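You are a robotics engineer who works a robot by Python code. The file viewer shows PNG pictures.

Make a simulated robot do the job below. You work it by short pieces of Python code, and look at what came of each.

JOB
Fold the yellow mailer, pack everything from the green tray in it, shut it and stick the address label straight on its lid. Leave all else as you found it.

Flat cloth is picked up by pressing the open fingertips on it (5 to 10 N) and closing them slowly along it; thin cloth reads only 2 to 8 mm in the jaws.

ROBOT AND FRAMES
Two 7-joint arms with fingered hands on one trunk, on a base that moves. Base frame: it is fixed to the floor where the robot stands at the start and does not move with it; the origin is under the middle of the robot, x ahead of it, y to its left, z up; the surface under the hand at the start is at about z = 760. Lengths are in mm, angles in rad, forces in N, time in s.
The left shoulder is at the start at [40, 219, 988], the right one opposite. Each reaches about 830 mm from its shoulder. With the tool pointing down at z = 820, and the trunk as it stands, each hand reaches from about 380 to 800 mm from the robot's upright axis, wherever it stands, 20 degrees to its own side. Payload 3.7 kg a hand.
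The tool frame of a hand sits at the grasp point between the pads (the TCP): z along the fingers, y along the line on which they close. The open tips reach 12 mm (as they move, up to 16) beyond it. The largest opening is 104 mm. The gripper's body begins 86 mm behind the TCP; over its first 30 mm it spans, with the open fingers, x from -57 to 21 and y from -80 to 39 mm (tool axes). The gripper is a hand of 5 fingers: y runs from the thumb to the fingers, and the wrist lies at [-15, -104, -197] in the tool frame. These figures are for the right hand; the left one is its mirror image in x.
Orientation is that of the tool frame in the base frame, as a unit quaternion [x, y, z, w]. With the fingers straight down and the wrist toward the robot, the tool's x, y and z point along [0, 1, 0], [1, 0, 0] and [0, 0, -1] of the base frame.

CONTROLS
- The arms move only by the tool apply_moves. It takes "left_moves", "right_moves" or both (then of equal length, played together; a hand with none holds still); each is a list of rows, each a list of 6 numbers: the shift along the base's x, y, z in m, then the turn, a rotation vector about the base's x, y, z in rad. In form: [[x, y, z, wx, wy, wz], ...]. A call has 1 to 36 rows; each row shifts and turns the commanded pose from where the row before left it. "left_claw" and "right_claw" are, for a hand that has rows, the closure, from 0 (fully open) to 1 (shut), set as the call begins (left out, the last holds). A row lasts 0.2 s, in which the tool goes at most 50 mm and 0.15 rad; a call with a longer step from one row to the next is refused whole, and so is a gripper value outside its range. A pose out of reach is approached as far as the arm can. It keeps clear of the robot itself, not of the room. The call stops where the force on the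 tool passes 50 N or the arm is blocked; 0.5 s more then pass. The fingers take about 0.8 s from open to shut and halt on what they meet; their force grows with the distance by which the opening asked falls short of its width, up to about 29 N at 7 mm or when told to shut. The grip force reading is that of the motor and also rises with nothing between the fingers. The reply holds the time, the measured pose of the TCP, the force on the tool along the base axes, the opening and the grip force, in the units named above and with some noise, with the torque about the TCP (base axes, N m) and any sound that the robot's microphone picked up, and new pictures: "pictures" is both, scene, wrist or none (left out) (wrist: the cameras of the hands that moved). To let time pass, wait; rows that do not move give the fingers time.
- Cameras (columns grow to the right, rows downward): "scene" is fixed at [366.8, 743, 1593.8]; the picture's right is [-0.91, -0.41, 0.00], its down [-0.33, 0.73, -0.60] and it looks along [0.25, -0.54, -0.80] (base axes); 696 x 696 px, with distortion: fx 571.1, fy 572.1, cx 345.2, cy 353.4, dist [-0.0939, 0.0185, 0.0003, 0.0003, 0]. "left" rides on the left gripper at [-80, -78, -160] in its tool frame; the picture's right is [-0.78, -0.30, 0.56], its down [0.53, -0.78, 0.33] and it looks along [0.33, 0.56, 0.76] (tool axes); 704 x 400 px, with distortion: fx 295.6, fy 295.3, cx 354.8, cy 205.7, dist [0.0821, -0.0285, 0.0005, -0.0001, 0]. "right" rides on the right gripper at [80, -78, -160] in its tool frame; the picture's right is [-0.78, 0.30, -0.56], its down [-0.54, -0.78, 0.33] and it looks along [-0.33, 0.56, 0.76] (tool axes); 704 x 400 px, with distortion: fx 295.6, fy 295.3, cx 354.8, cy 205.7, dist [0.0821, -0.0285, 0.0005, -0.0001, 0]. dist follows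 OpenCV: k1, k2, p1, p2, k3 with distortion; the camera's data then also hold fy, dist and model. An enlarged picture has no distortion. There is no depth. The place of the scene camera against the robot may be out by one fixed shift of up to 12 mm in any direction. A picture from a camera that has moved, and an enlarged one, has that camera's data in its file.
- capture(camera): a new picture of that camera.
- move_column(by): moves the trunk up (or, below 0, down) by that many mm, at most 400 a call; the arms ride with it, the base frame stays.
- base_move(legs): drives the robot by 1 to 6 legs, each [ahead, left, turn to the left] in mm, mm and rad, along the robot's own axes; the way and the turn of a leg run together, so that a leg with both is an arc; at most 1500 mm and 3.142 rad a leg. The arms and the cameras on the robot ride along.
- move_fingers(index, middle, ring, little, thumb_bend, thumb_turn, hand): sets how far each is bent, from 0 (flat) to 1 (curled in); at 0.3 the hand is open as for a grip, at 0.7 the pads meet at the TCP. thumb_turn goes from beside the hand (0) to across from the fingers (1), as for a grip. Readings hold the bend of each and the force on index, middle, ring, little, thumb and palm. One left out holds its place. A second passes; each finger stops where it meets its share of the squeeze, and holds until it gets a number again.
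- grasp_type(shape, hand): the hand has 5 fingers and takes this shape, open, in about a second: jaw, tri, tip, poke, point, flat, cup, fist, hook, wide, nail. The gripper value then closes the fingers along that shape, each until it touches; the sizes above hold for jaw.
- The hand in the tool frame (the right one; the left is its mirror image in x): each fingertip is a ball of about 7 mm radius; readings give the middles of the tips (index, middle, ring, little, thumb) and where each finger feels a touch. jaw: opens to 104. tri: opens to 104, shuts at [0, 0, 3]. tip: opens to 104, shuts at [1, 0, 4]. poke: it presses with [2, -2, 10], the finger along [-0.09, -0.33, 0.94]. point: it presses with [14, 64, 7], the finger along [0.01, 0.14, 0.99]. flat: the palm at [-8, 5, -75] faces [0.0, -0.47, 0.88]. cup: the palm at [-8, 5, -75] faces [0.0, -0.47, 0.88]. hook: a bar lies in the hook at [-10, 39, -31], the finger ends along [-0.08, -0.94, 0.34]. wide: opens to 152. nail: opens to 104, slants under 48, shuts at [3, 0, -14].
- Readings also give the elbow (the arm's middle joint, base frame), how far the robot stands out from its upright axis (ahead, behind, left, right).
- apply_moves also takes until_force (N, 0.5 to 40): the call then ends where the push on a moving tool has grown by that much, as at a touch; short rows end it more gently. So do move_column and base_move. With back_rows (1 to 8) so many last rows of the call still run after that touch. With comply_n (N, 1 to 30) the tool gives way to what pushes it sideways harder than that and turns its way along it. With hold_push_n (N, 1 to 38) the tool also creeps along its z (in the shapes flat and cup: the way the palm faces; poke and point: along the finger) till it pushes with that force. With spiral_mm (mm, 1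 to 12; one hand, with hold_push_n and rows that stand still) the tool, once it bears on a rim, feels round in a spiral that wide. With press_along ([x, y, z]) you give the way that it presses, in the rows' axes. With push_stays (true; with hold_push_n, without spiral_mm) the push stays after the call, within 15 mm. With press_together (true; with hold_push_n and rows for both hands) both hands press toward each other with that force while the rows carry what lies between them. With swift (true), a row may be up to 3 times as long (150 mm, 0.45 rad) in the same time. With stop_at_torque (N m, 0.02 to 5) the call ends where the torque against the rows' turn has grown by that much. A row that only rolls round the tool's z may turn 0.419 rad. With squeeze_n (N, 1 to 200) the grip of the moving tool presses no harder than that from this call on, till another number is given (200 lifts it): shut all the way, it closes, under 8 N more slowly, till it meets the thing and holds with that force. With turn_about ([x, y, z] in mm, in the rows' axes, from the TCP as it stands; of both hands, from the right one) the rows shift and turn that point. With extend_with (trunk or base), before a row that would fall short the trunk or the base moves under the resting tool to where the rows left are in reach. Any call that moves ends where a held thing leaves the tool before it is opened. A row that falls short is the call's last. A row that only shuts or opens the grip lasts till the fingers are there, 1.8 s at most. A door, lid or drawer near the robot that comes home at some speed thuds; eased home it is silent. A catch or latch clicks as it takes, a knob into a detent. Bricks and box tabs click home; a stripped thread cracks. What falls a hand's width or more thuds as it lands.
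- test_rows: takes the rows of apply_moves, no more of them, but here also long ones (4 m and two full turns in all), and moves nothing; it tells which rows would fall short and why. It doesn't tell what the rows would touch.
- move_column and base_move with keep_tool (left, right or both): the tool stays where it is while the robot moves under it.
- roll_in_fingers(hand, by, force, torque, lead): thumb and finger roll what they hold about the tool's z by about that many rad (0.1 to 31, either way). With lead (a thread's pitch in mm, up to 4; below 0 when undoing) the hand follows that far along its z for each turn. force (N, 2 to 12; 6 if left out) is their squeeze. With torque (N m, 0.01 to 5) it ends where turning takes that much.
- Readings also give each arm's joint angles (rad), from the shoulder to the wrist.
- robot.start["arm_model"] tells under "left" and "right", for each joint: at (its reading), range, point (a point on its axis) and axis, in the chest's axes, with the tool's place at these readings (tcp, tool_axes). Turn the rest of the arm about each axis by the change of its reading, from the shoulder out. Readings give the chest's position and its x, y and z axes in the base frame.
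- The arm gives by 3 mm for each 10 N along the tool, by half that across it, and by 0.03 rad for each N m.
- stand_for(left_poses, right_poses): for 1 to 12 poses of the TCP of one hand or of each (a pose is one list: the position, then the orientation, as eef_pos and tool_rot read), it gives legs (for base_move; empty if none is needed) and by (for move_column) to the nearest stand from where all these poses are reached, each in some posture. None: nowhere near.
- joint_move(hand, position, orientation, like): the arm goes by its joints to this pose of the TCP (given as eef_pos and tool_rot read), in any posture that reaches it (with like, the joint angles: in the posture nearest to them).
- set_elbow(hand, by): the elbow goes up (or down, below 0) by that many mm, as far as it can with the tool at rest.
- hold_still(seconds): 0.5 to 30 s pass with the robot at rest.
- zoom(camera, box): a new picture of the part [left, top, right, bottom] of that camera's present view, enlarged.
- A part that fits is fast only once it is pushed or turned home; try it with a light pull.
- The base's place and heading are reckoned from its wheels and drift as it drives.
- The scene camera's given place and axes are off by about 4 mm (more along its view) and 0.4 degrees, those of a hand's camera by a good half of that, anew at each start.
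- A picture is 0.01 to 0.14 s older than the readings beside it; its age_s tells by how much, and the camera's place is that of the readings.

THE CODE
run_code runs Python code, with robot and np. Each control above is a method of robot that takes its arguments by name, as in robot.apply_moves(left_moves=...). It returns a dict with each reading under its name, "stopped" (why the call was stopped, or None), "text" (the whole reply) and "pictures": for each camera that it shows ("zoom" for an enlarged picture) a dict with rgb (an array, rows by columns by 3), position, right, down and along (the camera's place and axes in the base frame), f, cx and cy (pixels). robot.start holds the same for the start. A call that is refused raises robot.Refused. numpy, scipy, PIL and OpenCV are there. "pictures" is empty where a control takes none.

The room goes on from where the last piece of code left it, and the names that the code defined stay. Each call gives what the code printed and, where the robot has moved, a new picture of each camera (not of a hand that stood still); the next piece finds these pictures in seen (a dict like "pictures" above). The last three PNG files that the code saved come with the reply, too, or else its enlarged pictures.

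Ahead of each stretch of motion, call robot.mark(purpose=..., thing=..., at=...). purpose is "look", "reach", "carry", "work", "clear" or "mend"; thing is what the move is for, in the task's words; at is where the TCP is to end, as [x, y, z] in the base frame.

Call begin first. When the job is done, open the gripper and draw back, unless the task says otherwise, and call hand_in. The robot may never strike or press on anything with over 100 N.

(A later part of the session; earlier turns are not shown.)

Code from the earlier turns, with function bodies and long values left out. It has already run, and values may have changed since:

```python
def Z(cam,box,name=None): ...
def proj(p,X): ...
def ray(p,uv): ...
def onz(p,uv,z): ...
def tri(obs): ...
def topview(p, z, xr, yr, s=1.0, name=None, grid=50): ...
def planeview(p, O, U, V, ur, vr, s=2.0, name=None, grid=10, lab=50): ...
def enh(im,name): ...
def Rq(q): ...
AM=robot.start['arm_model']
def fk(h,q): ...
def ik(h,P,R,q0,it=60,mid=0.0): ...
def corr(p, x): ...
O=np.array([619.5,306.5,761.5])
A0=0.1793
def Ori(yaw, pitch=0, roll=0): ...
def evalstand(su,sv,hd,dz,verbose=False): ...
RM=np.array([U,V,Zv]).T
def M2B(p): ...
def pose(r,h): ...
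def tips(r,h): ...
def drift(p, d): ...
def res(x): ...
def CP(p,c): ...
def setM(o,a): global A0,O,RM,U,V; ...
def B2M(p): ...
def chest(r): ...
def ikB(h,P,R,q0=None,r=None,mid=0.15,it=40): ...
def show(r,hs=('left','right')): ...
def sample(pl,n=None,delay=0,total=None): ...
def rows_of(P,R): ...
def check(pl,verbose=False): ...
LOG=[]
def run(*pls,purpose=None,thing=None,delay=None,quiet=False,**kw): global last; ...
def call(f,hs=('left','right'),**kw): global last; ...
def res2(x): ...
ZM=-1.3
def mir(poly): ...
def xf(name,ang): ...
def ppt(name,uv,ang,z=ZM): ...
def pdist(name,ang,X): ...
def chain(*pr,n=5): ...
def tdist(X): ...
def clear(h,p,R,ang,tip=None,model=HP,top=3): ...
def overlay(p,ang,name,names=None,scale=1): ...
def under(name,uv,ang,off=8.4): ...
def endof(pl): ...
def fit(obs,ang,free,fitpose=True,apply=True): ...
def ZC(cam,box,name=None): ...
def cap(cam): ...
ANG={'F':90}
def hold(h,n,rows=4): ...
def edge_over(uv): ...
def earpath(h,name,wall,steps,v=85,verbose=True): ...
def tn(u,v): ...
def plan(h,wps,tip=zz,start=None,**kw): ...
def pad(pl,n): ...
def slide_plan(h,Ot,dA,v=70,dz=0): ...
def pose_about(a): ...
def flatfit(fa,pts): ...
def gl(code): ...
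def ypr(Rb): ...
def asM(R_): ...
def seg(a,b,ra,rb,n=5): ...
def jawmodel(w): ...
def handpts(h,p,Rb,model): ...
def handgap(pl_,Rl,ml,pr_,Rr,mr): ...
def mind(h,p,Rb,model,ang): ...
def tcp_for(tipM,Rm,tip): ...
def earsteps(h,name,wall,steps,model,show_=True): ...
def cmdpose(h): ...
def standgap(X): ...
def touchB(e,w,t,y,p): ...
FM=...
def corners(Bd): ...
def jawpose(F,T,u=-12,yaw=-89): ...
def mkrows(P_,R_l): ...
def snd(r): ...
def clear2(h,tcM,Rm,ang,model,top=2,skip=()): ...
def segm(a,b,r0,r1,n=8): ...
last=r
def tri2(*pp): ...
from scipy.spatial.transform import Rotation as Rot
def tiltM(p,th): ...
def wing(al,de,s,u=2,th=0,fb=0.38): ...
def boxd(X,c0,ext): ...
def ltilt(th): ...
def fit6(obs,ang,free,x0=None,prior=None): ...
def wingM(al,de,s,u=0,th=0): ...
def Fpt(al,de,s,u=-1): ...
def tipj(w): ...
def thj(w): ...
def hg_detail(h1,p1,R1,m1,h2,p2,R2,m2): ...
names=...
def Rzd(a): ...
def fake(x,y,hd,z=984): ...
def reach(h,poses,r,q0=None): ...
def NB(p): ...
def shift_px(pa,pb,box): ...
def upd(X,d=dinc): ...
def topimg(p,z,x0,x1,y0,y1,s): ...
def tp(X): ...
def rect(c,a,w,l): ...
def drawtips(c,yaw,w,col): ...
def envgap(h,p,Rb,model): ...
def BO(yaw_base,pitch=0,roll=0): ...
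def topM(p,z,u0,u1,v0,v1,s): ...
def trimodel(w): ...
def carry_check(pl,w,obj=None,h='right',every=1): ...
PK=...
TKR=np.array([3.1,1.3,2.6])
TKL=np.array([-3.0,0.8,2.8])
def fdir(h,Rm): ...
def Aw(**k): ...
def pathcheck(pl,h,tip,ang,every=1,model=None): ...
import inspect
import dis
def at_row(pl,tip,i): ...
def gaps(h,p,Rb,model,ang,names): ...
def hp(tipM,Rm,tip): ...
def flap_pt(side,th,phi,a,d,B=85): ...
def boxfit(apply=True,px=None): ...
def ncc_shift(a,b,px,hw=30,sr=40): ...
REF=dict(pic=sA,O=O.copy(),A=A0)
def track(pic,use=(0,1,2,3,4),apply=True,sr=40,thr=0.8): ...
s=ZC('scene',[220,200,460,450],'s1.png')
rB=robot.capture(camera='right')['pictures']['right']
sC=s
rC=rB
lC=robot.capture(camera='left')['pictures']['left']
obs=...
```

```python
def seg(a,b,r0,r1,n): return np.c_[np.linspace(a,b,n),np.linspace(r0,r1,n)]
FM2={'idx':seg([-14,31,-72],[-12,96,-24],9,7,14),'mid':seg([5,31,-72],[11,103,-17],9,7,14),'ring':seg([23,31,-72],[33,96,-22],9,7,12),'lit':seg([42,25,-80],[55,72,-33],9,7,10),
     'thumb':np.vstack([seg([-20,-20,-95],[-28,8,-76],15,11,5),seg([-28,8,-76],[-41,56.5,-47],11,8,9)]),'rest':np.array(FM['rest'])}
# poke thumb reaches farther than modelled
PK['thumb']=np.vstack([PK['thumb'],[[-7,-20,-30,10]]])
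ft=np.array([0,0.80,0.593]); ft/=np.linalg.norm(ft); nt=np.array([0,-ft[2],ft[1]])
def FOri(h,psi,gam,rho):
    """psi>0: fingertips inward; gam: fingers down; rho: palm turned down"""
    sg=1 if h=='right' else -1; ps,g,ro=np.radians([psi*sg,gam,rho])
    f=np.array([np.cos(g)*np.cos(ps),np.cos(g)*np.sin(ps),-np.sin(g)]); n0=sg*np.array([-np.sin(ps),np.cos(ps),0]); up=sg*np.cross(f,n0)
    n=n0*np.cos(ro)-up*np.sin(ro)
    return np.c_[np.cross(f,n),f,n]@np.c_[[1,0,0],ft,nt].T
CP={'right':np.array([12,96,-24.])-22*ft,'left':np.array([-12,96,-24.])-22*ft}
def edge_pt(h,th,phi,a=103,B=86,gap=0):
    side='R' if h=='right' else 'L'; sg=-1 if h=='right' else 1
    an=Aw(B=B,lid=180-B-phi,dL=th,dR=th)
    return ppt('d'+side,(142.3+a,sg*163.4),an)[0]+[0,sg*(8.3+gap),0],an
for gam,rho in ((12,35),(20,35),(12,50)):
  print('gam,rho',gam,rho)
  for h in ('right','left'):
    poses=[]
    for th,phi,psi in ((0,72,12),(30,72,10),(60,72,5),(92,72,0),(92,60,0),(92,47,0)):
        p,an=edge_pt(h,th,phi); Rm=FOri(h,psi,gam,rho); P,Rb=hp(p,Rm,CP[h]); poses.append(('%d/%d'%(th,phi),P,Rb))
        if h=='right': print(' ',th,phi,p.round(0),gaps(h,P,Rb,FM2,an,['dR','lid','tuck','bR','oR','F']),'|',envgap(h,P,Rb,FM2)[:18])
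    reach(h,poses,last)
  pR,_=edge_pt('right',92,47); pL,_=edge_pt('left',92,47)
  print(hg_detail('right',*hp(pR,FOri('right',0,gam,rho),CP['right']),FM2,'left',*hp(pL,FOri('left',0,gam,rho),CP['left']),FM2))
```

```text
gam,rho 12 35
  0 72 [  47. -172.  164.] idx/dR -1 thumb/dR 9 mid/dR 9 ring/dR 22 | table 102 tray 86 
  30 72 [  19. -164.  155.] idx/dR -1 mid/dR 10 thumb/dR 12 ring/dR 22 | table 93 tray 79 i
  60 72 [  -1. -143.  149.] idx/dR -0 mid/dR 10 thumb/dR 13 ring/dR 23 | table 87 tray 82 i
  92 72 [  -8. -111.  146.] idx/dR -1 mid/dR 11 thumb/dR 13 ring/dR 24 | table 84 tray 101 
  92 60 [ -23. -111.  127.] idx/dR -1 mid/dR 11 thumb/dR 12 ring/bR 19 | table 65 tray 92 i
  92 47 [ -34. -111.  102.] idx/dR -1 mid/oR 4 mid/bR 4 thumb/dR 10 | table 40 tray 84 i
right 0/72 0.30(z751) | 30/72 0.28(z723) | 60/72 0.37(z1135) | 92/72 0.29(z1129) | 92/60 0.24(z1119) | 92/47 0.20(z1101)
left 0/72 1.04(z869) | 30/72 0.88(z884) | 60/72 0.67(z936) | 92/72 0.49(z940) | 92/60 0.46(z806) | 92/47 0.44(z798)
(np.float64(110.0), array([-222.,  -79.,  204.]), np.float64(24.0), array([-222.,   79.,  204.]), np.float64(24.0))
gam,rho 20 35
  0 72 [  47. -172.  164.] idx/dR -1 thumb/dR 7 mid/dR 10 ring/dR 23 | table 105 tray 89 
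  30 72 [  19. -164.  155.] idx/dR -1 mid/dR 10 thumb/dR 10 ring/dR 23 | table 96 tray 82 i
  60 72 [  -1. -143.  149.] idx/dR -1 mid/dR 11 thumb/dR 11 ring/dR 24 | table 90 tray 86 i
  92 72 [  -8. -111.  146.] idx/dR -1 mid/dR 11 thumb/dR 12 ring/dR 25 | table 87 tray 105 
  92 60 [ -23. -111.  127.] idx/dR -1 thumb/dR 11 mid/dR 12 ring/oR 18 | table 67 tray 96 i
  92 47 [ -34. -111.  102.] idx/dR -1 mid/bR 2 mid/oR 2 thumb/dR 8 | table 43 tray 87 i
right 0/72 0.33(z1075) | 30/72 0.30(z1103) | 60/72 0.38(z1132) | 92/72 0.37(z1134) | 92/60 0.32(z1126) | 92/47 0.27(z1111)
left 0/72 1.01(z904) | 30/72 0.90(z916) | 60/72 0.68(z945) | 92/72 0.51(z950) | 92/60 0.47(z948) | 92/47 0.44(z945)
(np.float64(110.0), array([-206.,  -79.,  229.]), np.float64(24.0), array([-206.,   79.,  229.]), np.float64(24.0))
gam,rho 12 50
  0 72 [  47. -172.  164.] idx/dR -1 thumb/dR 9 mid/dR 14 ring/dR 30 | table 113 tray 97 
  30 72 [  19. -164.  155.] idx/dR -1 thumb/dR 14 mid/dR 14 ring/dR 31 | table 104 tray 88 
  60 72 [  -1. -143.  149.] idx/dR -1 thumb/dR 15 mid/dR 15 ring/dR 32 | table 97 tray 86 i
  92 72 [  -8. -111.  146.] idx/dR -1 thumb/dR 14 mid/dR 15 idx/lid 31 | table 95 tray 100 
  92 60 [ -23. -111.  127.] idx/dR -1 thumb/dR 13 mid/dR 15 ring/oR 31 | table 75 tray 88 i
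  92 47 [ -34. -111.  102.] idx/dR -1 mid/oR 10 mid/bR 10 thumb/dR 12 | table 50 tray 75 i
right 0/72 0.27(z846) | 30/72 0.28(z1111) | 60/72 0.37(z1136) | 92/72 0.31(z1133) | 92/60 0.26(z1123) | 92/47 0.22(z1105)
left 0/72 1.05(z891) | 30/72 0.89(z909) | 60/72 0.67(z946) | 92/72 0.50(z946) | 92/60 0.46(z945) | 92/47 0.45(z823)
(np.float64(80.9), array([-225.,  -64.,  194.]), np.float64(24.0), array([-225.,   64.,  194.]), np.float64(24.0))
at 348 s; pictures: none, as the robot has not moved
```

```python
for h,T in (('left',TKL),('right',TKR)):
    P,Rb=cmdpose(h); print(h,B2M(P+Rb@T),ypr(Rb)); P,Rb=pose(last,h); print(h,B2M(P+Rb@T),ypr(Rb))
GAM,RHO=18,40
RFr=FOri('right',12,GAM,RHO); RFl=FOri('left',12,GAM,RHO)
from scipy.spatial.transform import Slerp
def mix(Ra,Rb_,t): return Slerp([0,1],Rot.from_matrix([Ra,Rb_]))(t).as_matrix()
Rr0=RM.T@cmdpose('right')[1]; Rl0=RM.T@cmdpose('left')[1]
plR=plan('right',[((52,-160,116),Rr0,50),((47,-181,124),mix(Rr0,RFr,0.25),70),((12,-188,138),RFr,110)],tip=TKR,spline=True)
plL=plan('left',[((-21,99,80),Rl0,60),((-26,106,112),mix(Rl0,RFl,0.35),120),((-36,122,150),RFl,140)],tip=TKL,spline=True)
check(plR); check(plL)
a72=Aw(B=85,lid=23,dR=16)
print('now'); pathcheck(plR,'right',TKR,ANG); print('after'); pathcheck(plR,'right',TKR,a72); pathcheck(plL,'left',TKL,ANG)
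for h,pl in (('right',plR),('left',plL)):
    P,Rb=pl['tc'][-1],pl['rr'][-1].as_matrix(); print(h,B2M(P+Rb@CP[h]),mind(h,P,Rb,FM2,a72),envgap(h,P,Rb,FM2))
```

```text
left [-18.1  96.3  44.2] [-45.8  27.8  -0.2]
left [-19.6  97.8  56.1] [-46.   27.7  -0.4]
right [  45.4 -137.8  112.3] [25.  28.5 45.9]
right [  44.9 -139.2  113.6] [25.3 28.4 46.1]
right rows 7 margin 0.25 err 0.0 elbow z 931
every row is in reach
right fingertips at the last pose, as now bent (base frame): [[528.0, 37.0, 901.0], [490.0, 14.0, 924.0], [476.0, 5.0, 918.0], [464.0, -2.0, 913.0], [502.0, 22.0, 931.0]]
left rows 13 margin 0.68 err 0.0 elbow z 906
every row is in reach
left fingertips at the last pose, as now bent (base frame): [[678.0, 312.0, 912.0], [688.0, 356.0, 936.0], [693.0, 373.0, 930.0], [696.0, 385.0, 925.0], [684.0, 343.0, 944.0]]
now
r [  45.4 -137.8  112.3] thumb/dR -5 index/lid 25 index/bR 42 table 107 tray 93 items 87 disp 93 label 94 stand 223
r [  48.8 -146.4  113.4] thumb/dR 4 index/lid 33 index/oR 48 table 109 tray 94 items 88 disp 88 label 88 stand 223
r [  51.3 -155.4  114.9] thumb/dR 14 index/lid 42 index/bR 54 table 110 tray 96 items 90 disp 85 label 83 stand 223
r [  52.1 -166.   117.7] index/dR 22 index/lid 53 index/oR 63 table 113 tray 98 items 92 disp 84 label 80 stand 228
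r [  49.  -177.9  122.4] index/dR 27 index/lid 65 index/oR 75 table 117 tray 103 items 96 disp 87 label 82 stand 235
r [  39.8 -186.1  128. ] index/dR 29 index/lid 73 index/bR 85 table 123 tray 108 items 101 disp 100 label 90 stand 248
r [  25.3 -188.4  133.6] index/dR 26 index/lid 76 index/oR 91 table 129 tray 114 items 107 disp 120 label 108 stand 263
r [  12. -188.  138.] index/dR 23 index/lid 78 index/oR 93 table 133 tray 119 items 112 disp 136 label 125 stand 277
after
r [  45.4 -137.8  112.3] index/dR -7 index/lid 29 index/bR 42 table 107 tray 93 items 87 disp 93 label 94 stand 223
r [  48.8 -146.4  113.4] index/dR -8 index/lid 36 index/oR 48 table 109 tray 94 items 88 disp 88 label 88 stand 223
r [  51.3 -155.4  114.9] index/dR -6 index/lid 44 index/bR 54 table 110 tray 96 items 90 disp 85 label 83 stand 223
r [  52.1 -166.   117.7] index/dR 0 index/lid 54 index/oR 63 table 113 tray 98 items 92 disp 84 label 80 stand 228
r [  49.  -177.9  122.4] index/dR 9 index/lid 66 index/oR 75 table 117 tray 103 items 96 disp 87 label 82 stand 235
r [  39.8 -186.1  128. ] index/dR 17 index/lid 75 index/bR 85 table 123 tray 108 items 101 disp 100 label 90 stand 248
r [  25.3 -188.4  133.6] index/dR 23 index/lid 81 index/oR 91 table 129 tray 114 items 107 disp 120 label 108 stand 263
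r [  12. -188.  138.] index/dR 30 index/lid 85 index/oR 93 table 133 tray 119 items 112 disp 136 label 125 stand 277
l [-18.1  96.3  44.2] thumb/oL -8 thumb/bL -7 thumb/eFL -6 
l [-18.8  96.9  54.9] thumb/oL -3 thumb/bL -3 thumb/eFL -0 
l [-19.7  97.6  65.9] index/iL 3 index/bL 3 thumb/oL 7 
l [-20.7  98.6  77. ] index/iL 6 index/bL 6 rest/dL 9 
l [-21.9 100.2  87.8] rest/dL 7 index/iL 14 index/bL 14 
l [-23.4 102.2  97.7] rest/dL 9 index/iL 23 index/bL 23 
l [-25.  104.5 106.8] curl/dL 13 index/tuck 25 index/lid 25 
l [-26.6 106.9 114.9] curl/dL 16 index/tuck 26 index/lid 27 
l [-28.2 109.4 122.1] curl/dL 20 index/lid 31 index/tuck 31 
l [-29.8 111.9 128.7] curl/dL 24 index/lid 35 index/tuck 37 
l [-31.4 114.5 134.6] curl/dL 27 index/lid 39 index/tuck 42 
l [-33.  117.1 140.2] curl/dL 31 index/lid 43 index/tuck 47 
l [-34.6 119.7 145.5] curl/dL 35 index/lid 47 index/tuck 50 
l [-36. 122. 150.] curl/dL 39 index/lid 49 index/tuck 53 
right [  75.9 -229.5  180.2] thumb/dR 54 thumb/lid 98 thumb/tuck 103 table 123 tray 107 items 100 disp 76 label 72 stand 220
left [ 28.4 163.7 192.5] idx/dL -1 thumb/tuck 40 thumb/lid 41 table 135 tray 389 items 401 disp 442 label 464 stand 164
at 348 s; pictures: scene
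```

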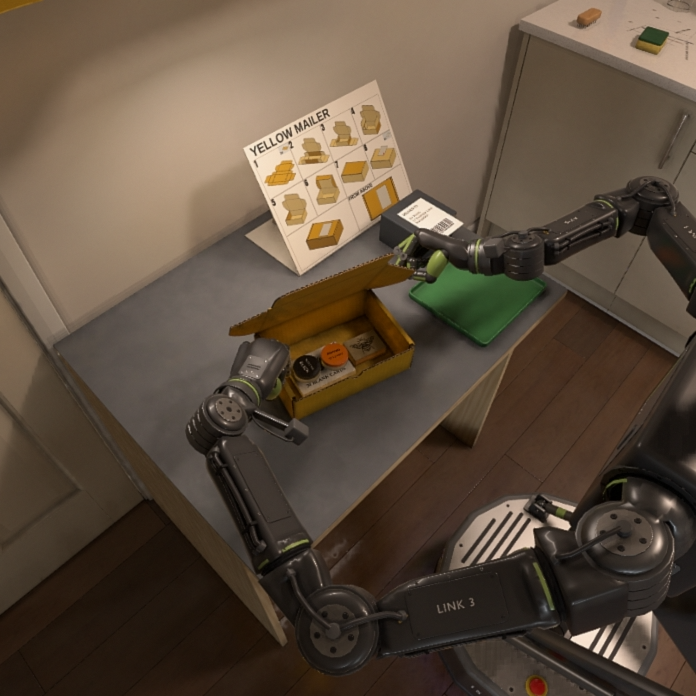

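```python
tR=np.array([38,-205,160])-RFr@CP['right']+RFr@TKR; tL=np.array([15,192,170])-RFl@CP['left']+RFl@TKL
print(tR,tL)
plR=plan('right',[((52,-160,116),Rr0,50),((44,-181,120),mix(Rr0,RFr,0.2),70),(tR,RFr,110)],tip=TKR,spline=True)
plL=plan('left',[((-21,99,82),Rl0,70),((-30,115,108),mix(Rl0,RFl,0.35),120),(tL,RFl,140)],tip=TKL,spline=True)
check(plR); check(plL)
pathcheck(plR,'right',TKR,a72); pathcheck(plL,'left',TKL,ANG)
for h,pl in (('right',plR),('left',plL)):
    P,Rb=pl['tc'][-1],pl['rr'][-1].as_matrix(); print(h,B2M(P+Rb@CP[h]),mind(h,P,Rb,FM2,a72),envgap(h,P,Rb,FM2))
```

```text
[ -25.9 -163.5  117.8] [-49.4 150.3 127.5]
right rows 8 margin 0.2 err 0.0 elbow z 905
every row is in reach
right fingertips at the last pose, as now bent (base frame): [[512.0, 80.0, 880.0], [475.0, 56.0, 904.0], [460.0, 48.0, 898.0], [449.0, 41.0, 893.0], [486.0, 65.0, 911.0]]
left rows 12 margin 0.68 err 0.0 elbow z 906
every row is in reach
left fingertips at the last pose, as now bent (base frame): [[684.0, 343.0, 890.0], [694.0, 387.0, 914.0], [699.0, 404.0, 908.0], [702.0, 416.0, 903.0], [690.0, 374.0, 922.0]]
r [  45.4 -137.8  112.3] index/dR -7 index/lid 29 index/bR 42 table 107 tray 93 items 87 disp 93 label 94 stand 223
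r [  49.3 -146.7  113.8] index/dR -8 index/lid 36 index/oR 48 table 109 tray 94 items 88 disp 88 label 88 stand 223
r [  51.8 -156.1  115.3] index/dR -6 index/lid 44 index/oR 55 table 110 tray 96 items 90 disp 85 label 83 stand 223
r [  50.9 -167.6  117.4] index/dR 1 index/lid 55 index/bR 64 table 112 tray 98 items 91 disp 84 label 80 stand 229
r [  45.  -179.8  119.8] index/dR 11 index/lid 68 index/bR 75 table 115 tray 100 items 93 disp 88 label 81 stand 238
r [  29.3 -187.4  121.4] index/dR 22 index/lid 80 index/bR 82 table 117 tray 101 items 94 disp 104 label 93 stand 254
r [   8.4 -182.3  120.8] index/dR 33 index/bR 78 index/oR 78 table 116 tray 101 items 94 disp 128 label 114 stand 270
r [ -10.9 -172.4  119.2] index/dR 44 index/oR 69 index/bR 69 table 114 tray 100 items 93 disp 149 label 135 stand 283
r [ -25.9 -163.5  117.8] index/dR 53 index/bR 62 index/oR 62 table 113 tray 98 items 92 disp 166 label 153 stand 293
l [-18.1  96.3  44.2] thumb/oL -8 thumb/bL -7 thumb/eFL -6 
l [-18.6  96.3  57.1] thumb/bL -2 thumb/oL -2 thumb/iL 2 
l [-19.6  97.   70.9] index/bL 4 index/iL 4 index/oL 10 
l [-21.3  99.5  83.7] rest/dL 7 index/iL 11 index/bL 11 
l [-23.7 103.6  93.4] rest/dL 9 index/bL 18 index/iL 18 
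l [-26.7 109.  101.4] rest/dL 15 index/bL 26 index/iL 26 
l [-30. 115. 108.] curl/dL 20 index/bL 33 index/iL 33 
l [-33.3 121.  113.2] curl/dL 26 index/bL 39 index/oL 39 
l [-36.6 127.1 117.4] curl/dL 34 index/oL 44 index/bL 44 
l [-39.9 133.1 120.7] curl/dL 40 index/bL 49 index/oL 49 
l [-43.2 139.1 123.4] curl/dL 47 index/oL 53 index/bL 53 
l [-46.5 145.1 125.7] index/dL 53 index/oL 58 index/bL 58 
l [-49.4 150.3 127.5] index/dL 58 index/bL 62 index/oL 62 
right [  38. -205.  160.] thumb/dR 21 thumb/lid 75 thumb/tuck 81 table 103 tray 87 items 80 disp 95 label 95 stand 236
left [ 15. 192. 170.] idx/dL 20 thumb/lid 71 thumb/tuck 75 table 113 tray 407 items 419 disp 467 label 489 stand 157
at 348 s; pictures: scene
```

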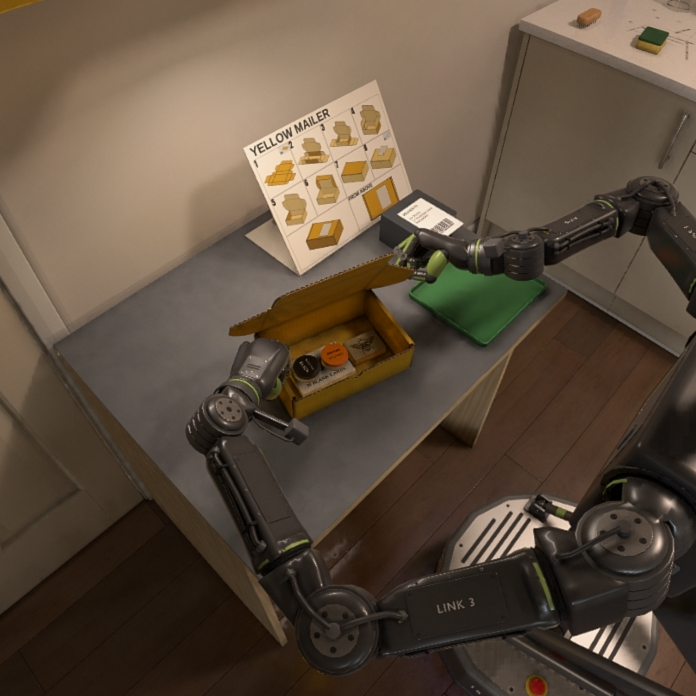

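```python
def chain(h,pls,verbose=True):
    q=np.array(last[h+'_joint angles']); lo,hi=np.array(AM[h]['range']).T
    for pl in pls:
        P,Rr=sample(pl); worst=(9,0)
        for p,r_ in zip(P,Rr):
            q,ep,er,pts=ikB(h,p,r_.as_matrix(),q,mid=0.05,it=12); m=np.minimum(q-lo,hi-q); worst=min(worst,(m.min(),int(m.argmin())))
        print(h,'q',q.round(2),'worst',np.round(worst,2),'err',round(ep,1),'elbow',pts[3].round(0))
def endp(pl): return pl['tc'][-1],pl['rr'][-1].as_matrix()
print(np.array(AM['right']['range']).T)
for gam,rho in ((18,40),(28,40),(18,25),(28,30)):
  print(gam,rho)
  for h,pl in (('right',plR),('left',plL)):
    pls=[pl]
    for th,phi,psi in ((15,72,12),(60,72,6),(92,72,2),(92,47,2)):
        p,an=edge_pt(h,th,phi); pls.append(plan(h,[(p,FOri(h,psi,gam,rho),50)],tip=CP[h],start=endp(pls[-1])))
    if h=='right' or gam==18 and rho==40: chain(h,pls)
    if h=='right':
        rows=sum([rows_of(*sample(p_,max(2,p_['n']//2))) for p_ in pls],[])
        print(robot.test_rows(right_moves=rows[:36])['text'].split('\n')[0],len(rows))
```

```text
[[-1.2 -0.4 -2.6  0.  -2.9 -2.  -3. ]
 [ 3.   2.6  2.6  2.5  2.9  2.   3. ]]
18 40
right q [ 1.2  0.6 -1.2  2.3  0.4 -1.7  2.2] worst [0.2 3. ] err 0.0 elbow [ 241. -194.  897.]
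right q [ 1.2  0.4 -1.2  2.2  0.3 -1.8  2.2] worst [0.2 3. ] err 0.0 elbow [ 267. -158.  879.]
right q [ 1.1  0.2 -1.2  2.1  0.1 -2.   2.2] worst [0. 5.] err 0.0 elbow [295. -90. 849.]
right q [ 1.  -0.  -1.1  2.  -0.1 -2.   2.1] worst [0. 5.] err 0.1 elbow [299. -29. 820.]
right q [ 0.6 -0.1 -1.   2.  -0.5 -1.9  1.8] worst [0. 5.] err 0.0 elbow [231.  34. 737.]
every row is in reach 13
left q [ 1.   1.1 -0.7  1.5  1.9 -0.9  0.3] worst [0.7 4. ] err 0.0 elbow [385. 668. 917.]
left q [ 1.   1.  -0.7  1.5  1.8 -0.9  0.4] worst [1. 3.] err 0.0 elbow [395. 652. 901.]
left q [ 0.8  1.1 -0.7  1.8  1.6 -0.8  0.7] worst [0.7 3. ] err 0.0 elbow [364. 683. 904.]
left q [ 0.8  1.1 -0.7  2.   1.3 -0.8  1.1] worst [0.5 3. ] err 0.0 elbow [362. 684. 902.]
left q [ 0.7  1.2 -0.7  2.   1.2 -0.6  1.1] worst [0.5 3. ] err 0.0 elbow [335. 705. 905.]
28 40
right q [ 1.2  0.6 -1.2  2.3  0.4 -1.7  2.2] worst [0.2 3. ] err 0.0 elbow [ 241. -194.  897.]
right q [ 1.3  0.4 -1.1  2.2  0.6 -1.8  2.2] worst [0.2 3. ] err 0.0 elbow [ 277. -162.  913.]
right q [ 1.4  0.2 -1.3  2.1  0.6 -1.9  2.5] worst [0.1 5. ] err 0.0 elbow [ 312. -117.  934.]
right q [ 1.4  0.1 -1.4  2.   0.6 -1.9  2.6] worst [0.1 5. ] err 0.0 elbow [332. -78. 946.]
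right q [ 1.3  0.1 -1.4  2.   0.4 -2.   2.6] worst [0. 5.] err 0.0 elbow [327. -64. 905.]
every row is in reach 13
18 25
right q [ 1.2  0.6 -1.2  2.3  0.4 -1.7  2.2] worst [0.2 3. ] err 0.0 elbow [ 241. -194.  897.]
right q [ 1.   0.4 -1.1  2.2  0.1 -1.7  2.3] worst [0.2 3. ] err 0.0 elbow [ 261. -138.  840.]
right q [ 0.8  0.1 -1.   2.1 -0.2 -1.9  2.1] worst [0.1 5. ] err 0.0 elbow [265. -38. 779.]
right q [ 0.7 -0.2 -0.9  2.  -0.5 -1.8  2. ] worst [0.1 5. ] err 0.0 elbow [252.  42. 756.]
right q [ 0.5 -0.2 -0.9  2.  -0.7 -1.7  1.9] worst [0.2 1. ] err 0.0 elbow [199.  72. 718.]
every row is in reach 13
28 30
right q [ 1.2  0.6 -1.2  2.3  0.4 -1.7  2.2] worst [0.2 3. ] err 0.0 elbow [ 241. -194.  897.]
right q [ 1.2  0.4 -1.1  2.2  0.5 -1.8  2.3] worst [0.2 3. ] err 0.0 elbow [ 278. -149.  888.]
right q [ 1.2  0.2 -1.1  2.1  0.3 -2.   2.5] worst [0. 5.] err 0.0 elbow [308. -94. 881.]
right q [ 1.2  0.  -1.2  2.   0.2 -2.   2.5] worst [0. 5.] err 3.0 elbow [322. -48. 874.]
right q [ 0.9 -0.  -1.2  2.  -0.  -2.   2.4] worst [0. 5.] err 5.6 elbow [295. -21. 812.]
every row is in reach 13
at 348 s; pictures: scene
```

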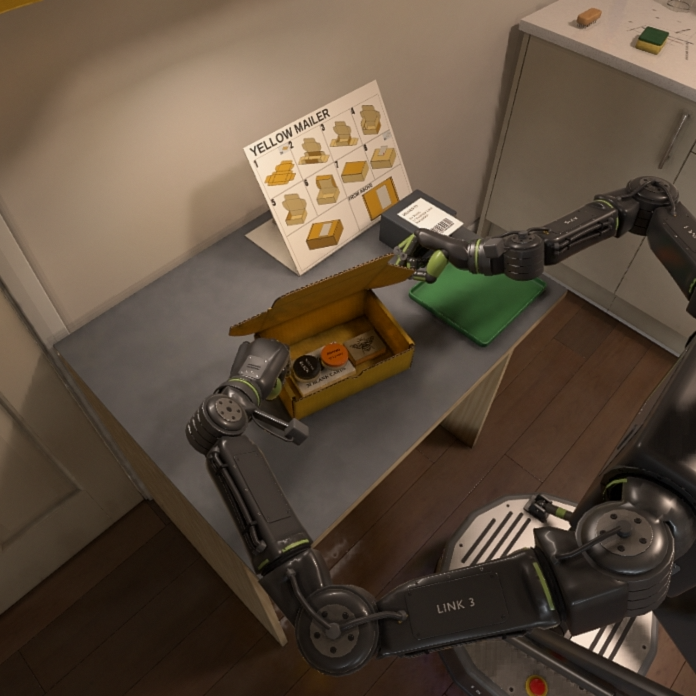

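```python
r=run(plR,plL,purpose='mend',thing='dust flaps of the yellow mailer, new hold on their edges',delay={'left':3})
s=ZC('scene',[220,200,460,450],'s1.png')
```

```text
t 351.0 stopped None
right tcpM [ -28.1 -167.6  118.3] F(M) [ 0.6  0.1 -0.4] w 0.1 ff [0.1, 0.1, 0.0, 0.0, 0.0, 0.1] q [1.484, 0.632, -1.482, 2.328, 0.456, -1.607, 2.485] idxM [ -27.6 -163.4  119.2]
left tcpM [-51.6 154.7 126.8] F(M) [ 0.2 -0.5 -0.4] w 0.1 ff [0.0, 0.0, 0.0, 0.0, 0.0, 0.0] q [1.332, 1.183, -1.21, 1.506, 2.126, -0.791, 0.227] idxM [-50.7 149.7 127. ]
>> left joints allow a turn about the tool's z of: [1.396, -2.269]
>> right joints allow a turn about the tool's z of: [0.873, -6.283]
Traceback (most recent call last):
  File "code267", line 3, in <module>
    s=ZC('scene',[220,200,460,450],'s1.png')
  File "code30", line 16, in ZC
    def ZC(cam,box,name=None): return CP(Z(cam,box,name),cam)
                                      ~~^^^^^^^^^^^^^^^^^^^^^
TypeError: 'dict' object is not callable
at 351 s; pictures: scene, right, left, s1.png
```

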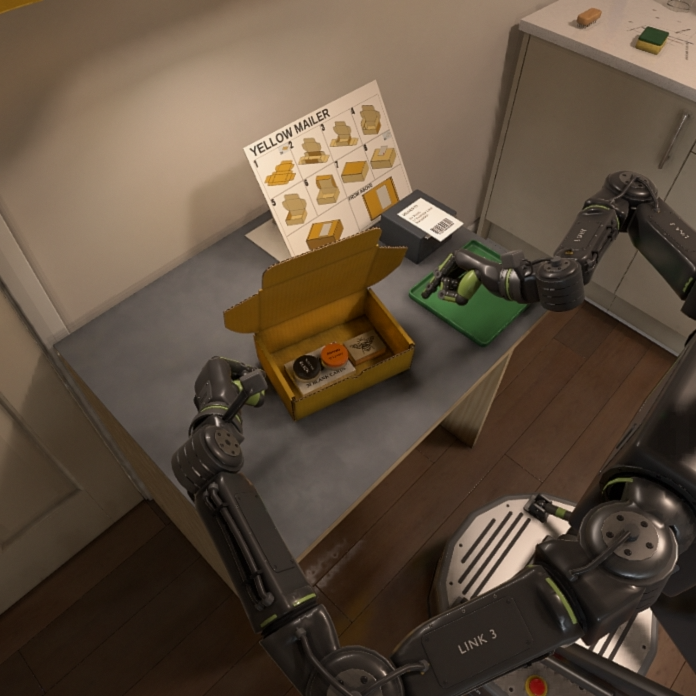

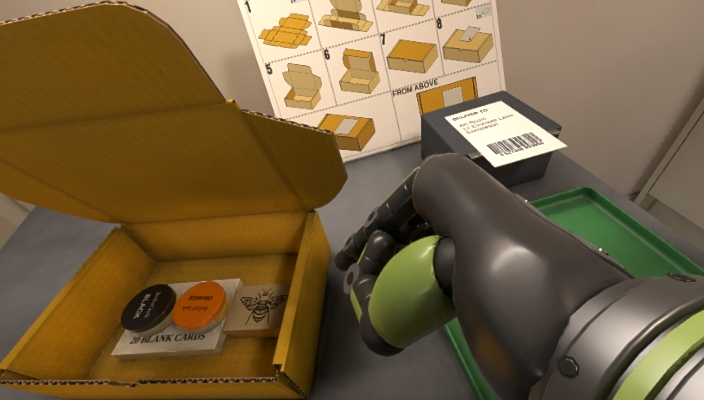

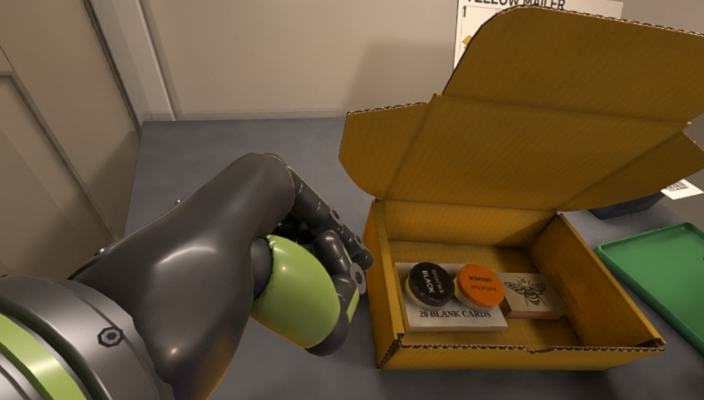

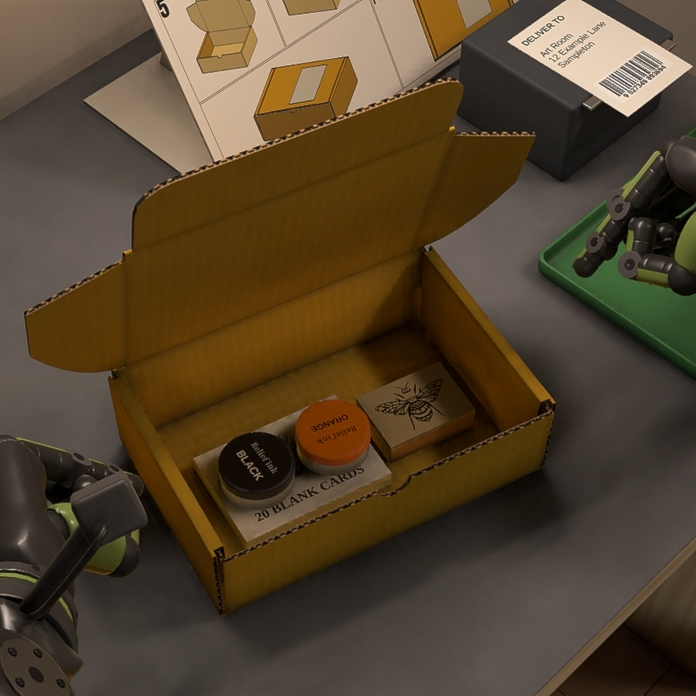

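```python
import linecache, re, types
PADC=CP
cells={}
for i in range(0,275):
    L_=linecache.getlines('code%d'%i)
    if L_: cells[i]=''.join(L_)
print(len(cells))
defs={}
for i,c in cells.items():
    for m in re.finditer(r'^def (\w+)\(',c,re.M): defs.setdefault(m.group(1),[]).append(i)
for n_,ii in defs.items():
    if not callable(globals().get(n_)) or (max(ii)>=250 and min(ii)<250): print(n_,ii,type(globals().get(n_)))
import ast
def getdef(name,i):
    for nd in ast.parse(cells[i]).body:
        if isinstance(nd,ast.FunctionDef) and nd.name==name: return ast.get_source_segment(cells[i],nd)
for i in defs['CP']: print(i,getdef('CP',i))
```

```text
269
CP [12, 20] <class 'dict'>
chain [25, 266] <class 'function'>
seg [98, 263] <class 'function'>
getdef [268] <class 'NoneType'>
12 def CP(p,c): return corr(p,CAL[c])
20 def CP(p,c): return drift(corr(p,CAL[c]),DR) if c=='scene' else corr(p,CAL[c])
at 351 s; pictures: none, as the robot has not moved
```

```python
jchain=chain; capsule=seg
exec(getdef('CP',20)); 
print(getdef('chain',25)); print(getdef('seg',98))
exec(getdef('chain',25)); exec(getdef('seg',98))
# globals that helpers read, and that recent cells assigned
used=set()
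for n_,o_ in list(globals().items()):
    if isinstance(o_,types.FunctionType) and o_.__code__.co_filename.startswith('code'):
        def names(co):
            s_={i.argval for i in dis.get_instructions(co) if i.opname=='LOAD_GLOBAL'}
            for c_ in co.co_consts:
                if isinstance(c_,types.CodeType): s_|=names(c_)
            return s_
        if int(o_.__code__.co_filename[4:])<250: used|={(g,n_) for g in names(o_.__code__)}
assigned=set()
for i,c in cells.items():
    if i>=250:
        try: assigned|={x.argval for x in dis.get_instructions(compile(c,'x','exec')) if x.opname=='STORE_NAME'}
        except Exception as e: pass
hit={}
for g,n_ in used:
    if g in assigned: hit.setdefault(g,[]).append(n_)
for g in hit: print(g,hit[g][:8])
def cap(cam): return CP(robot.capture(camera=cam)['pictures'][cam],cam)
```

```text
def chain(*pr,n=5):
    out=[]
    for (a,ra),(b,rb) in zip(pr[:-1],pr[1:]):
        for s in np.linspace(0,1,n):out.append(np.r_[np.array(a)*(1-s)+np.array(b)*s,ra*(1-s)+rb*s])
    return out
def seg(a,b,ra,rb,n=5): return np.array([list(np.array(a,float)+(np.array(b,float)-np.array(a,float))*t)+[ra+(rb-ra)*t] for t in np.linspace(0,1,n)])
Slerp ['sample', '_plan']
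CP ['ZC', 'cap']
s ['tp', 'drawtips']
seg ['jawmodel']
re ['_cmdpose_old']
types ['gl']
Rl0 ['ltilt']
at 351 s; pictures: none, as the robot has not moved
```

```python
print([getdef('cap',i) for i in defs.get('cap',[])])
sD=ZC('scene',[220,200,460,450]); rD=cap('right'); lD=cap('left')
obs=[(sD,'oL',(-75.4,183.5),ZM,(218,556)),(sD,'oL',(-75.4,115.1),ZM,(223,611)),(sD,'oR',(-75.4,-183.5),ZM,(553,402)),(sD,'iR',(-71.5,-190),ZM,(540,402)),(sD,'oR',(-75.4,-115.1),ZM,(543,466)),(sD,'oR',(75.4,-183.5),ZM,(432,249)),(sD,'oL',(75.4,183.5),ZM,(109,378)),
(sD,'dL',(260,163.4),ZM,(26,314)),(sD,'dL',(206,163.4),ZM,(29,356)),(sD,'dR',(260,-163.4),ZM,(534,134)),(sD,'lid',(286.6,105.1),ZM,(124,253)),(sD,'lid',(286.6,-105.1),ZM,(455,129)),
(rD,'lid',(286.6,-105.1),ZM,(233,100)),(rD,'dR',(260,-163.4),ZM,(331,130)),(rD,'dR',(206,-163.4),ZM,(346,176)),
(lD,'dL',(260,163.4),ZM,(347,113)),(lD,'dL',(206,163.4),ZM,(339,159))]
ANG.update(B=85,lid=22,dR=18)
fit(obs,ANG,['lid','dR','dL'],True,True)
print(O,np.degrees(A0))
overlay(sD,ANG,'ov.png',names=['lid','tuck','dL','dR','B','F','oL','oR']); overlay(rD,ANG,'or.png',scale=2,names=['lid','tuck','dL','dR','B','oL','oR']); overlay(lD,ANG,'ol.png',scale=2,names=['lid','tuck','dL','dR','B','oL','oR','F'])
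```

```text
["def cap(cam): return CP(robot.capture(camera=cam)['pictures'][cam],cam)"]
shift(M) [-0.8  0.5  0. ] turn deg 0.01 {'lid': 20.8, 'dR': 8.5, 'dL': 0.4} res mm [-0.7 -0.5  0.7  2.4  0.2  0.8  0.7  0.2 -0.2  0.7 -1.1 -2.2  2.1 -2.  -0.4  0.5  1.2  0.3  0.2 -1.9 -0.8  0.3 -0.5 -1.4  0.3  1.9  0.3  1.3  1.5  1.  -1.4
 -0.  -2.2 -1.2]
[633.9 193.2 762.6] -36.868636829902535
at 351 s; pictures: ov.png, or.png, ol.png
```

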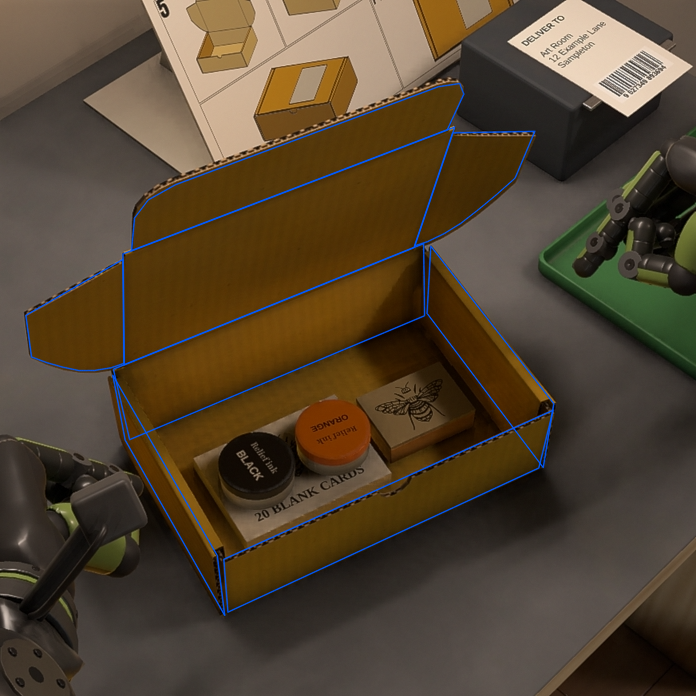

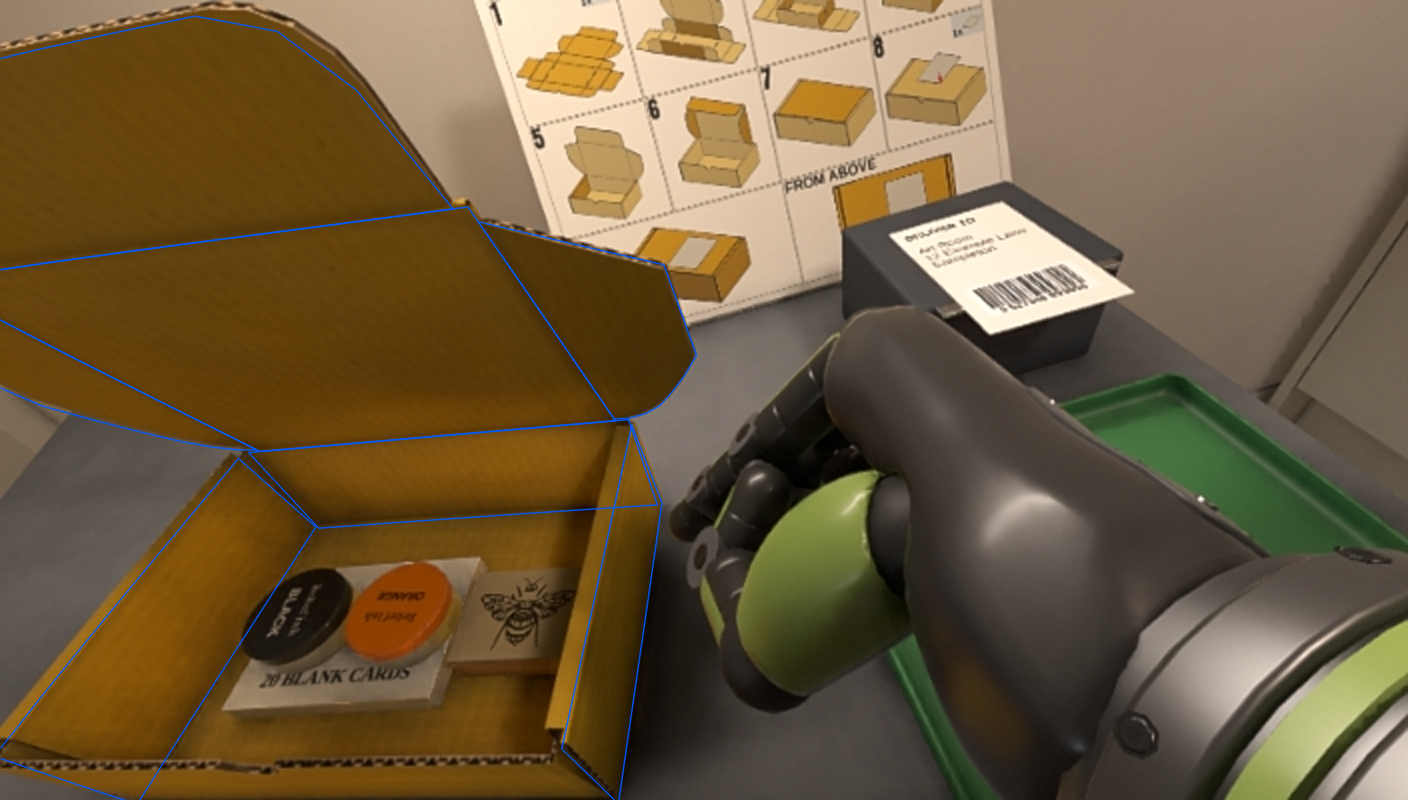

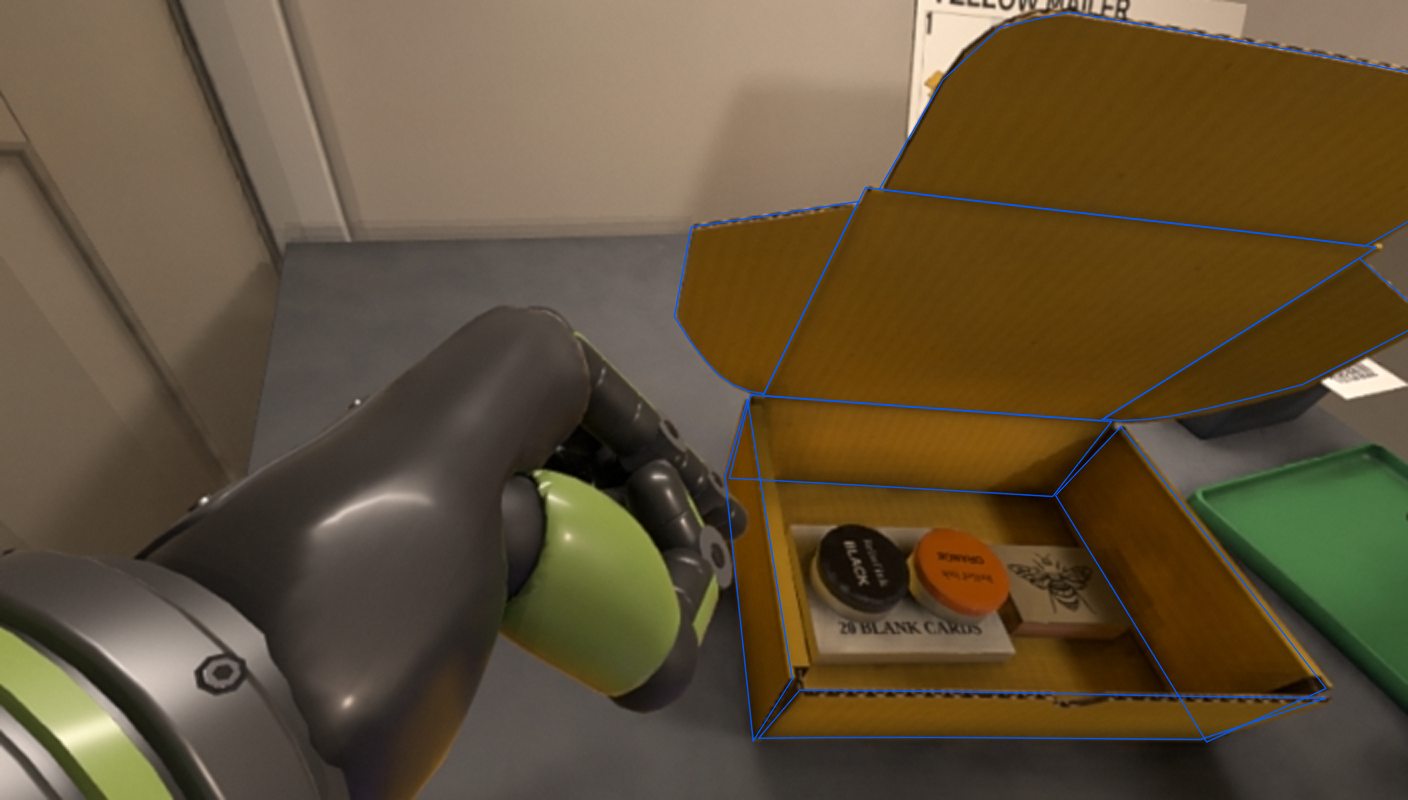

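```python
PL_,_=pose(last,'left'); PR_,_=pose(last,'right')
robot.mark(purpose='reach',thing='dust flaps of the yellow mailer',at=[float(a) for a in np.round(PR_)])
r=call('grasp_type',hs=['right'],shape='flat',hand='right')
r=call('grasp_type',hs=['left'],shape='flat',hand='left')
for h in ('left','right'): print(last[h+'_fingertips'],last[h+'_bend'])
s=ZC('scene',[200,190,480,470],'s1.png')
```

```text
t 351.9 stopped None
right tcpM [ -27.3 -168.   118. ] F(M) [ 0.4 -0.7 -0.5] w 0.1 ff [0.0, 0.1, 0.0, 0.0, 0.1, 0.0] q [1.484, 0.632, -1.482, 2.328, 0.456, -1.606, 2.484] idxM [  57.9 -201.   151. ]
t 352.8 stopped None
left tcpM [-50.6 154.2 126.6] F(M) [0.9 0.6 0.4] w 96.1 ff [0.1, 0.0, 0.0, 0.0, 0.0, 0.0] q [1.33, 1.182, -1.21, 1.504, 2.126, -0.791, 0.222] idxM [ 35.3 186.2 160.4]
[[-11.1, 94.5, -22.2], [11.0, 103.3, -17.1], [31.3, 90.7, -15.9], [56.2, 68.2, -28.8], [-43.2, 55.3, -46.3]] [0.02, 0.02, 0.07, 0.13, 0.34, 0.17]
[[11.6, 95.8, -25.3], [-11.4, 105.9, -19.0], [-32.9, 96.3, -24.2], [-55.0, 76.2, -36.0], [41.1, 55.8, -47.2]] [0.0, 0.0, 0.0, 0.0, 0.7, 0.0]
at 353 s; pictures: scene, right, left, s1.png
```

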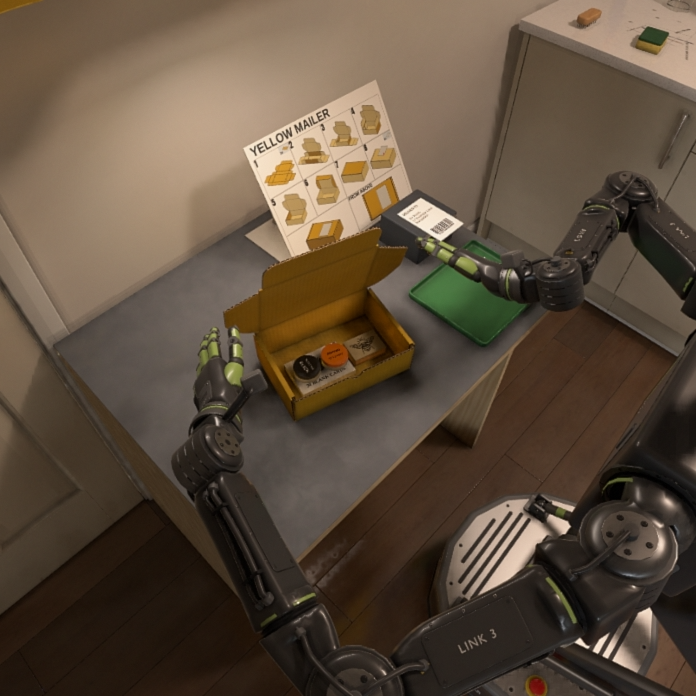

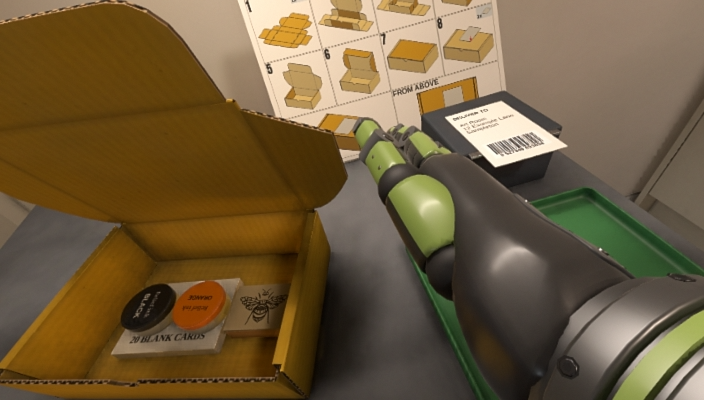

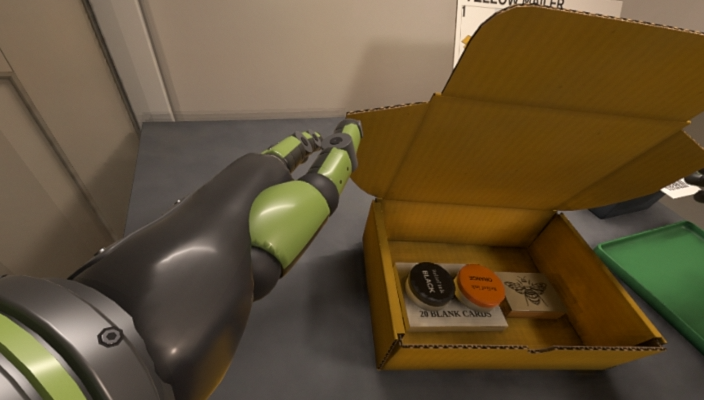

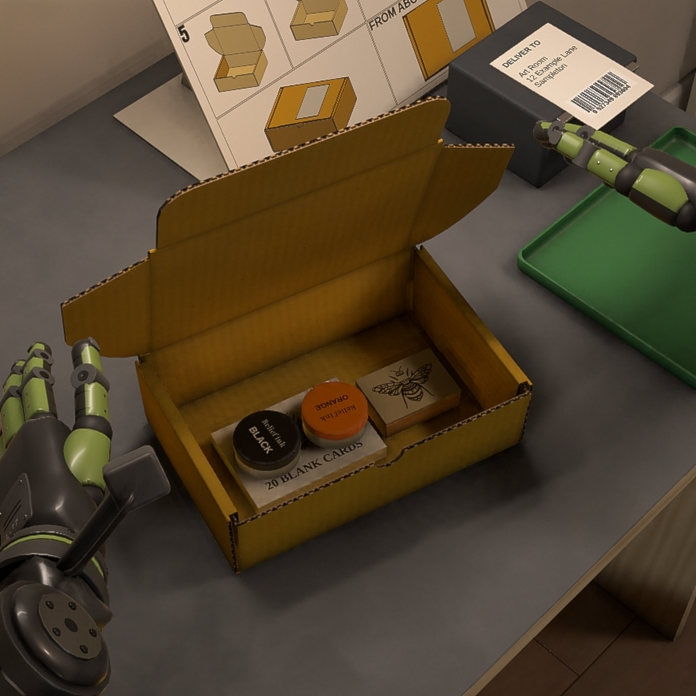

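```python
PC=PADC
def ept(h,th,phi,a=105,gap=0,B=85): return edge_pt(h,th,phi,a=a,B=B,gap=gap)[0]
for sl in (0,8,16):
    p=ept('left',10,74)+sl*RFl@ft; print(sl,gaps('left',*hp(p,RFl,PC['left']),FM2,Aw(dL=10),['dL','lid','tuck']))
RFr1=FOri('right',14,20,40); RFl1=FOri('left',12,18,40)
pa=plan('left',[(ept('left',0.4,74.2,gap=6)-[8,0,-2],RFl1,70),(ept('left',0.4,74.2,gap=0.5),RFl1,35)],tip=PC['left'],spline=True)
pb=plan('right',[(ept('right',8.5,74.2,gap=0.5),RFr1,60)],tip=PC['right'])
print(pa['n'],pb['n']); pathcheck(pa,'left',PC['left'],ANG,model=FM2); pathcheck(pb,'right',PC['right'],ANG,model=FM2)
r=run(pb,pa,purpose='reach',thing='dust flaps of the yellow mailer')
s=ZC('scene',[200,190,480,470],'s1.png')
```

```text
0 idx/dL -1 thumb/dL 11 mid/dL 11 ring/dL 25
8 idx/dL -1 thumb/dL 3 mid/dL 11 ring/dL 24
16 thumb/dL -5 idx/dL -2 mid/dL 10 ring/dL 24
4 4
l [ 15.3 190.9 169.6] idx/dL 20 thumb/lid 73 thumb/tuck 77 
l [ 26.7 186.2 170.2] idx/dL 11 thumb/lid 63 thumb/tuck 68 
l [ 38.6 180.4 170. ] idx/dL 5 thumb/lid 53 thumb/tuck 57 
l [ 46.  175.9 168.8] idx/dL 2 thumb/lid 46 thumb/tuck 51 
l [ 51.2 172.2 167.4] idx/dL -0 thumb/lid 41 thumb/tuck 47 
r [  38.7 -206.   159.5] thumb/dR 25 thumb/lid 78 thumb/tuck 84 table 102 tray 86 items 79 disp 95 label 95 stand 235
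r [  39.8 -197.5  160.9] thumb/dR 19 thumb/lid 69 thumb/tuck 75 table 104 tray 88 items 81 disp 98 label 101 stand 233
r [  41.1 -188.5  162.4] thumb/dR 14 thumb/lid 60 thumb/tuck 66 table 105 tray 89 items 82 disp 102 label 107 stand 231
r [  42.3 -179.5  163.8] idx/dR 7 thumb/lid 51 thumb/tuck 57 table 107 tray 91 items 84 disp 107 label 114 stand 228
r [  43.3 -171.6  165.1] idx/dR -1 thumb/lid 44 thumb/tuck 49 table 109 tray 93 items 86 disp 112 label 119 stand 226
t 354.1 stopped None
right tcpM [ -26.  -136.2  124. ] F(M) [ 1.4 -0.2 -0.1] w 95.8 ff [0.0, 0.0, 0.0, 0.0, 0.0, 0.1] q [1.517, 0.538, -1.464, 2.224, 0.531, -1.583, 2.456] idxM [  62.2 -168.   158. ]
left tcpM [-14.9 134.7 126.1] F(M) [0.9 0.7 0.1] w 0.0 ff [0.0, 0.0, 0.0, 0.1, 0.0, 0.0] q [1.407, 1.082, -1.3, 1.452, 2.082, -0.74, 0.284] idxM [ 71.4 168.4 161.9]
>> left joints allow a turn about the tool's z of: [1.396, -2.269]
>> right joints allow a turn about the tool's z of: [0.873, -6.283]
at 354 s; pictures: scene, right, left, s1.png
```

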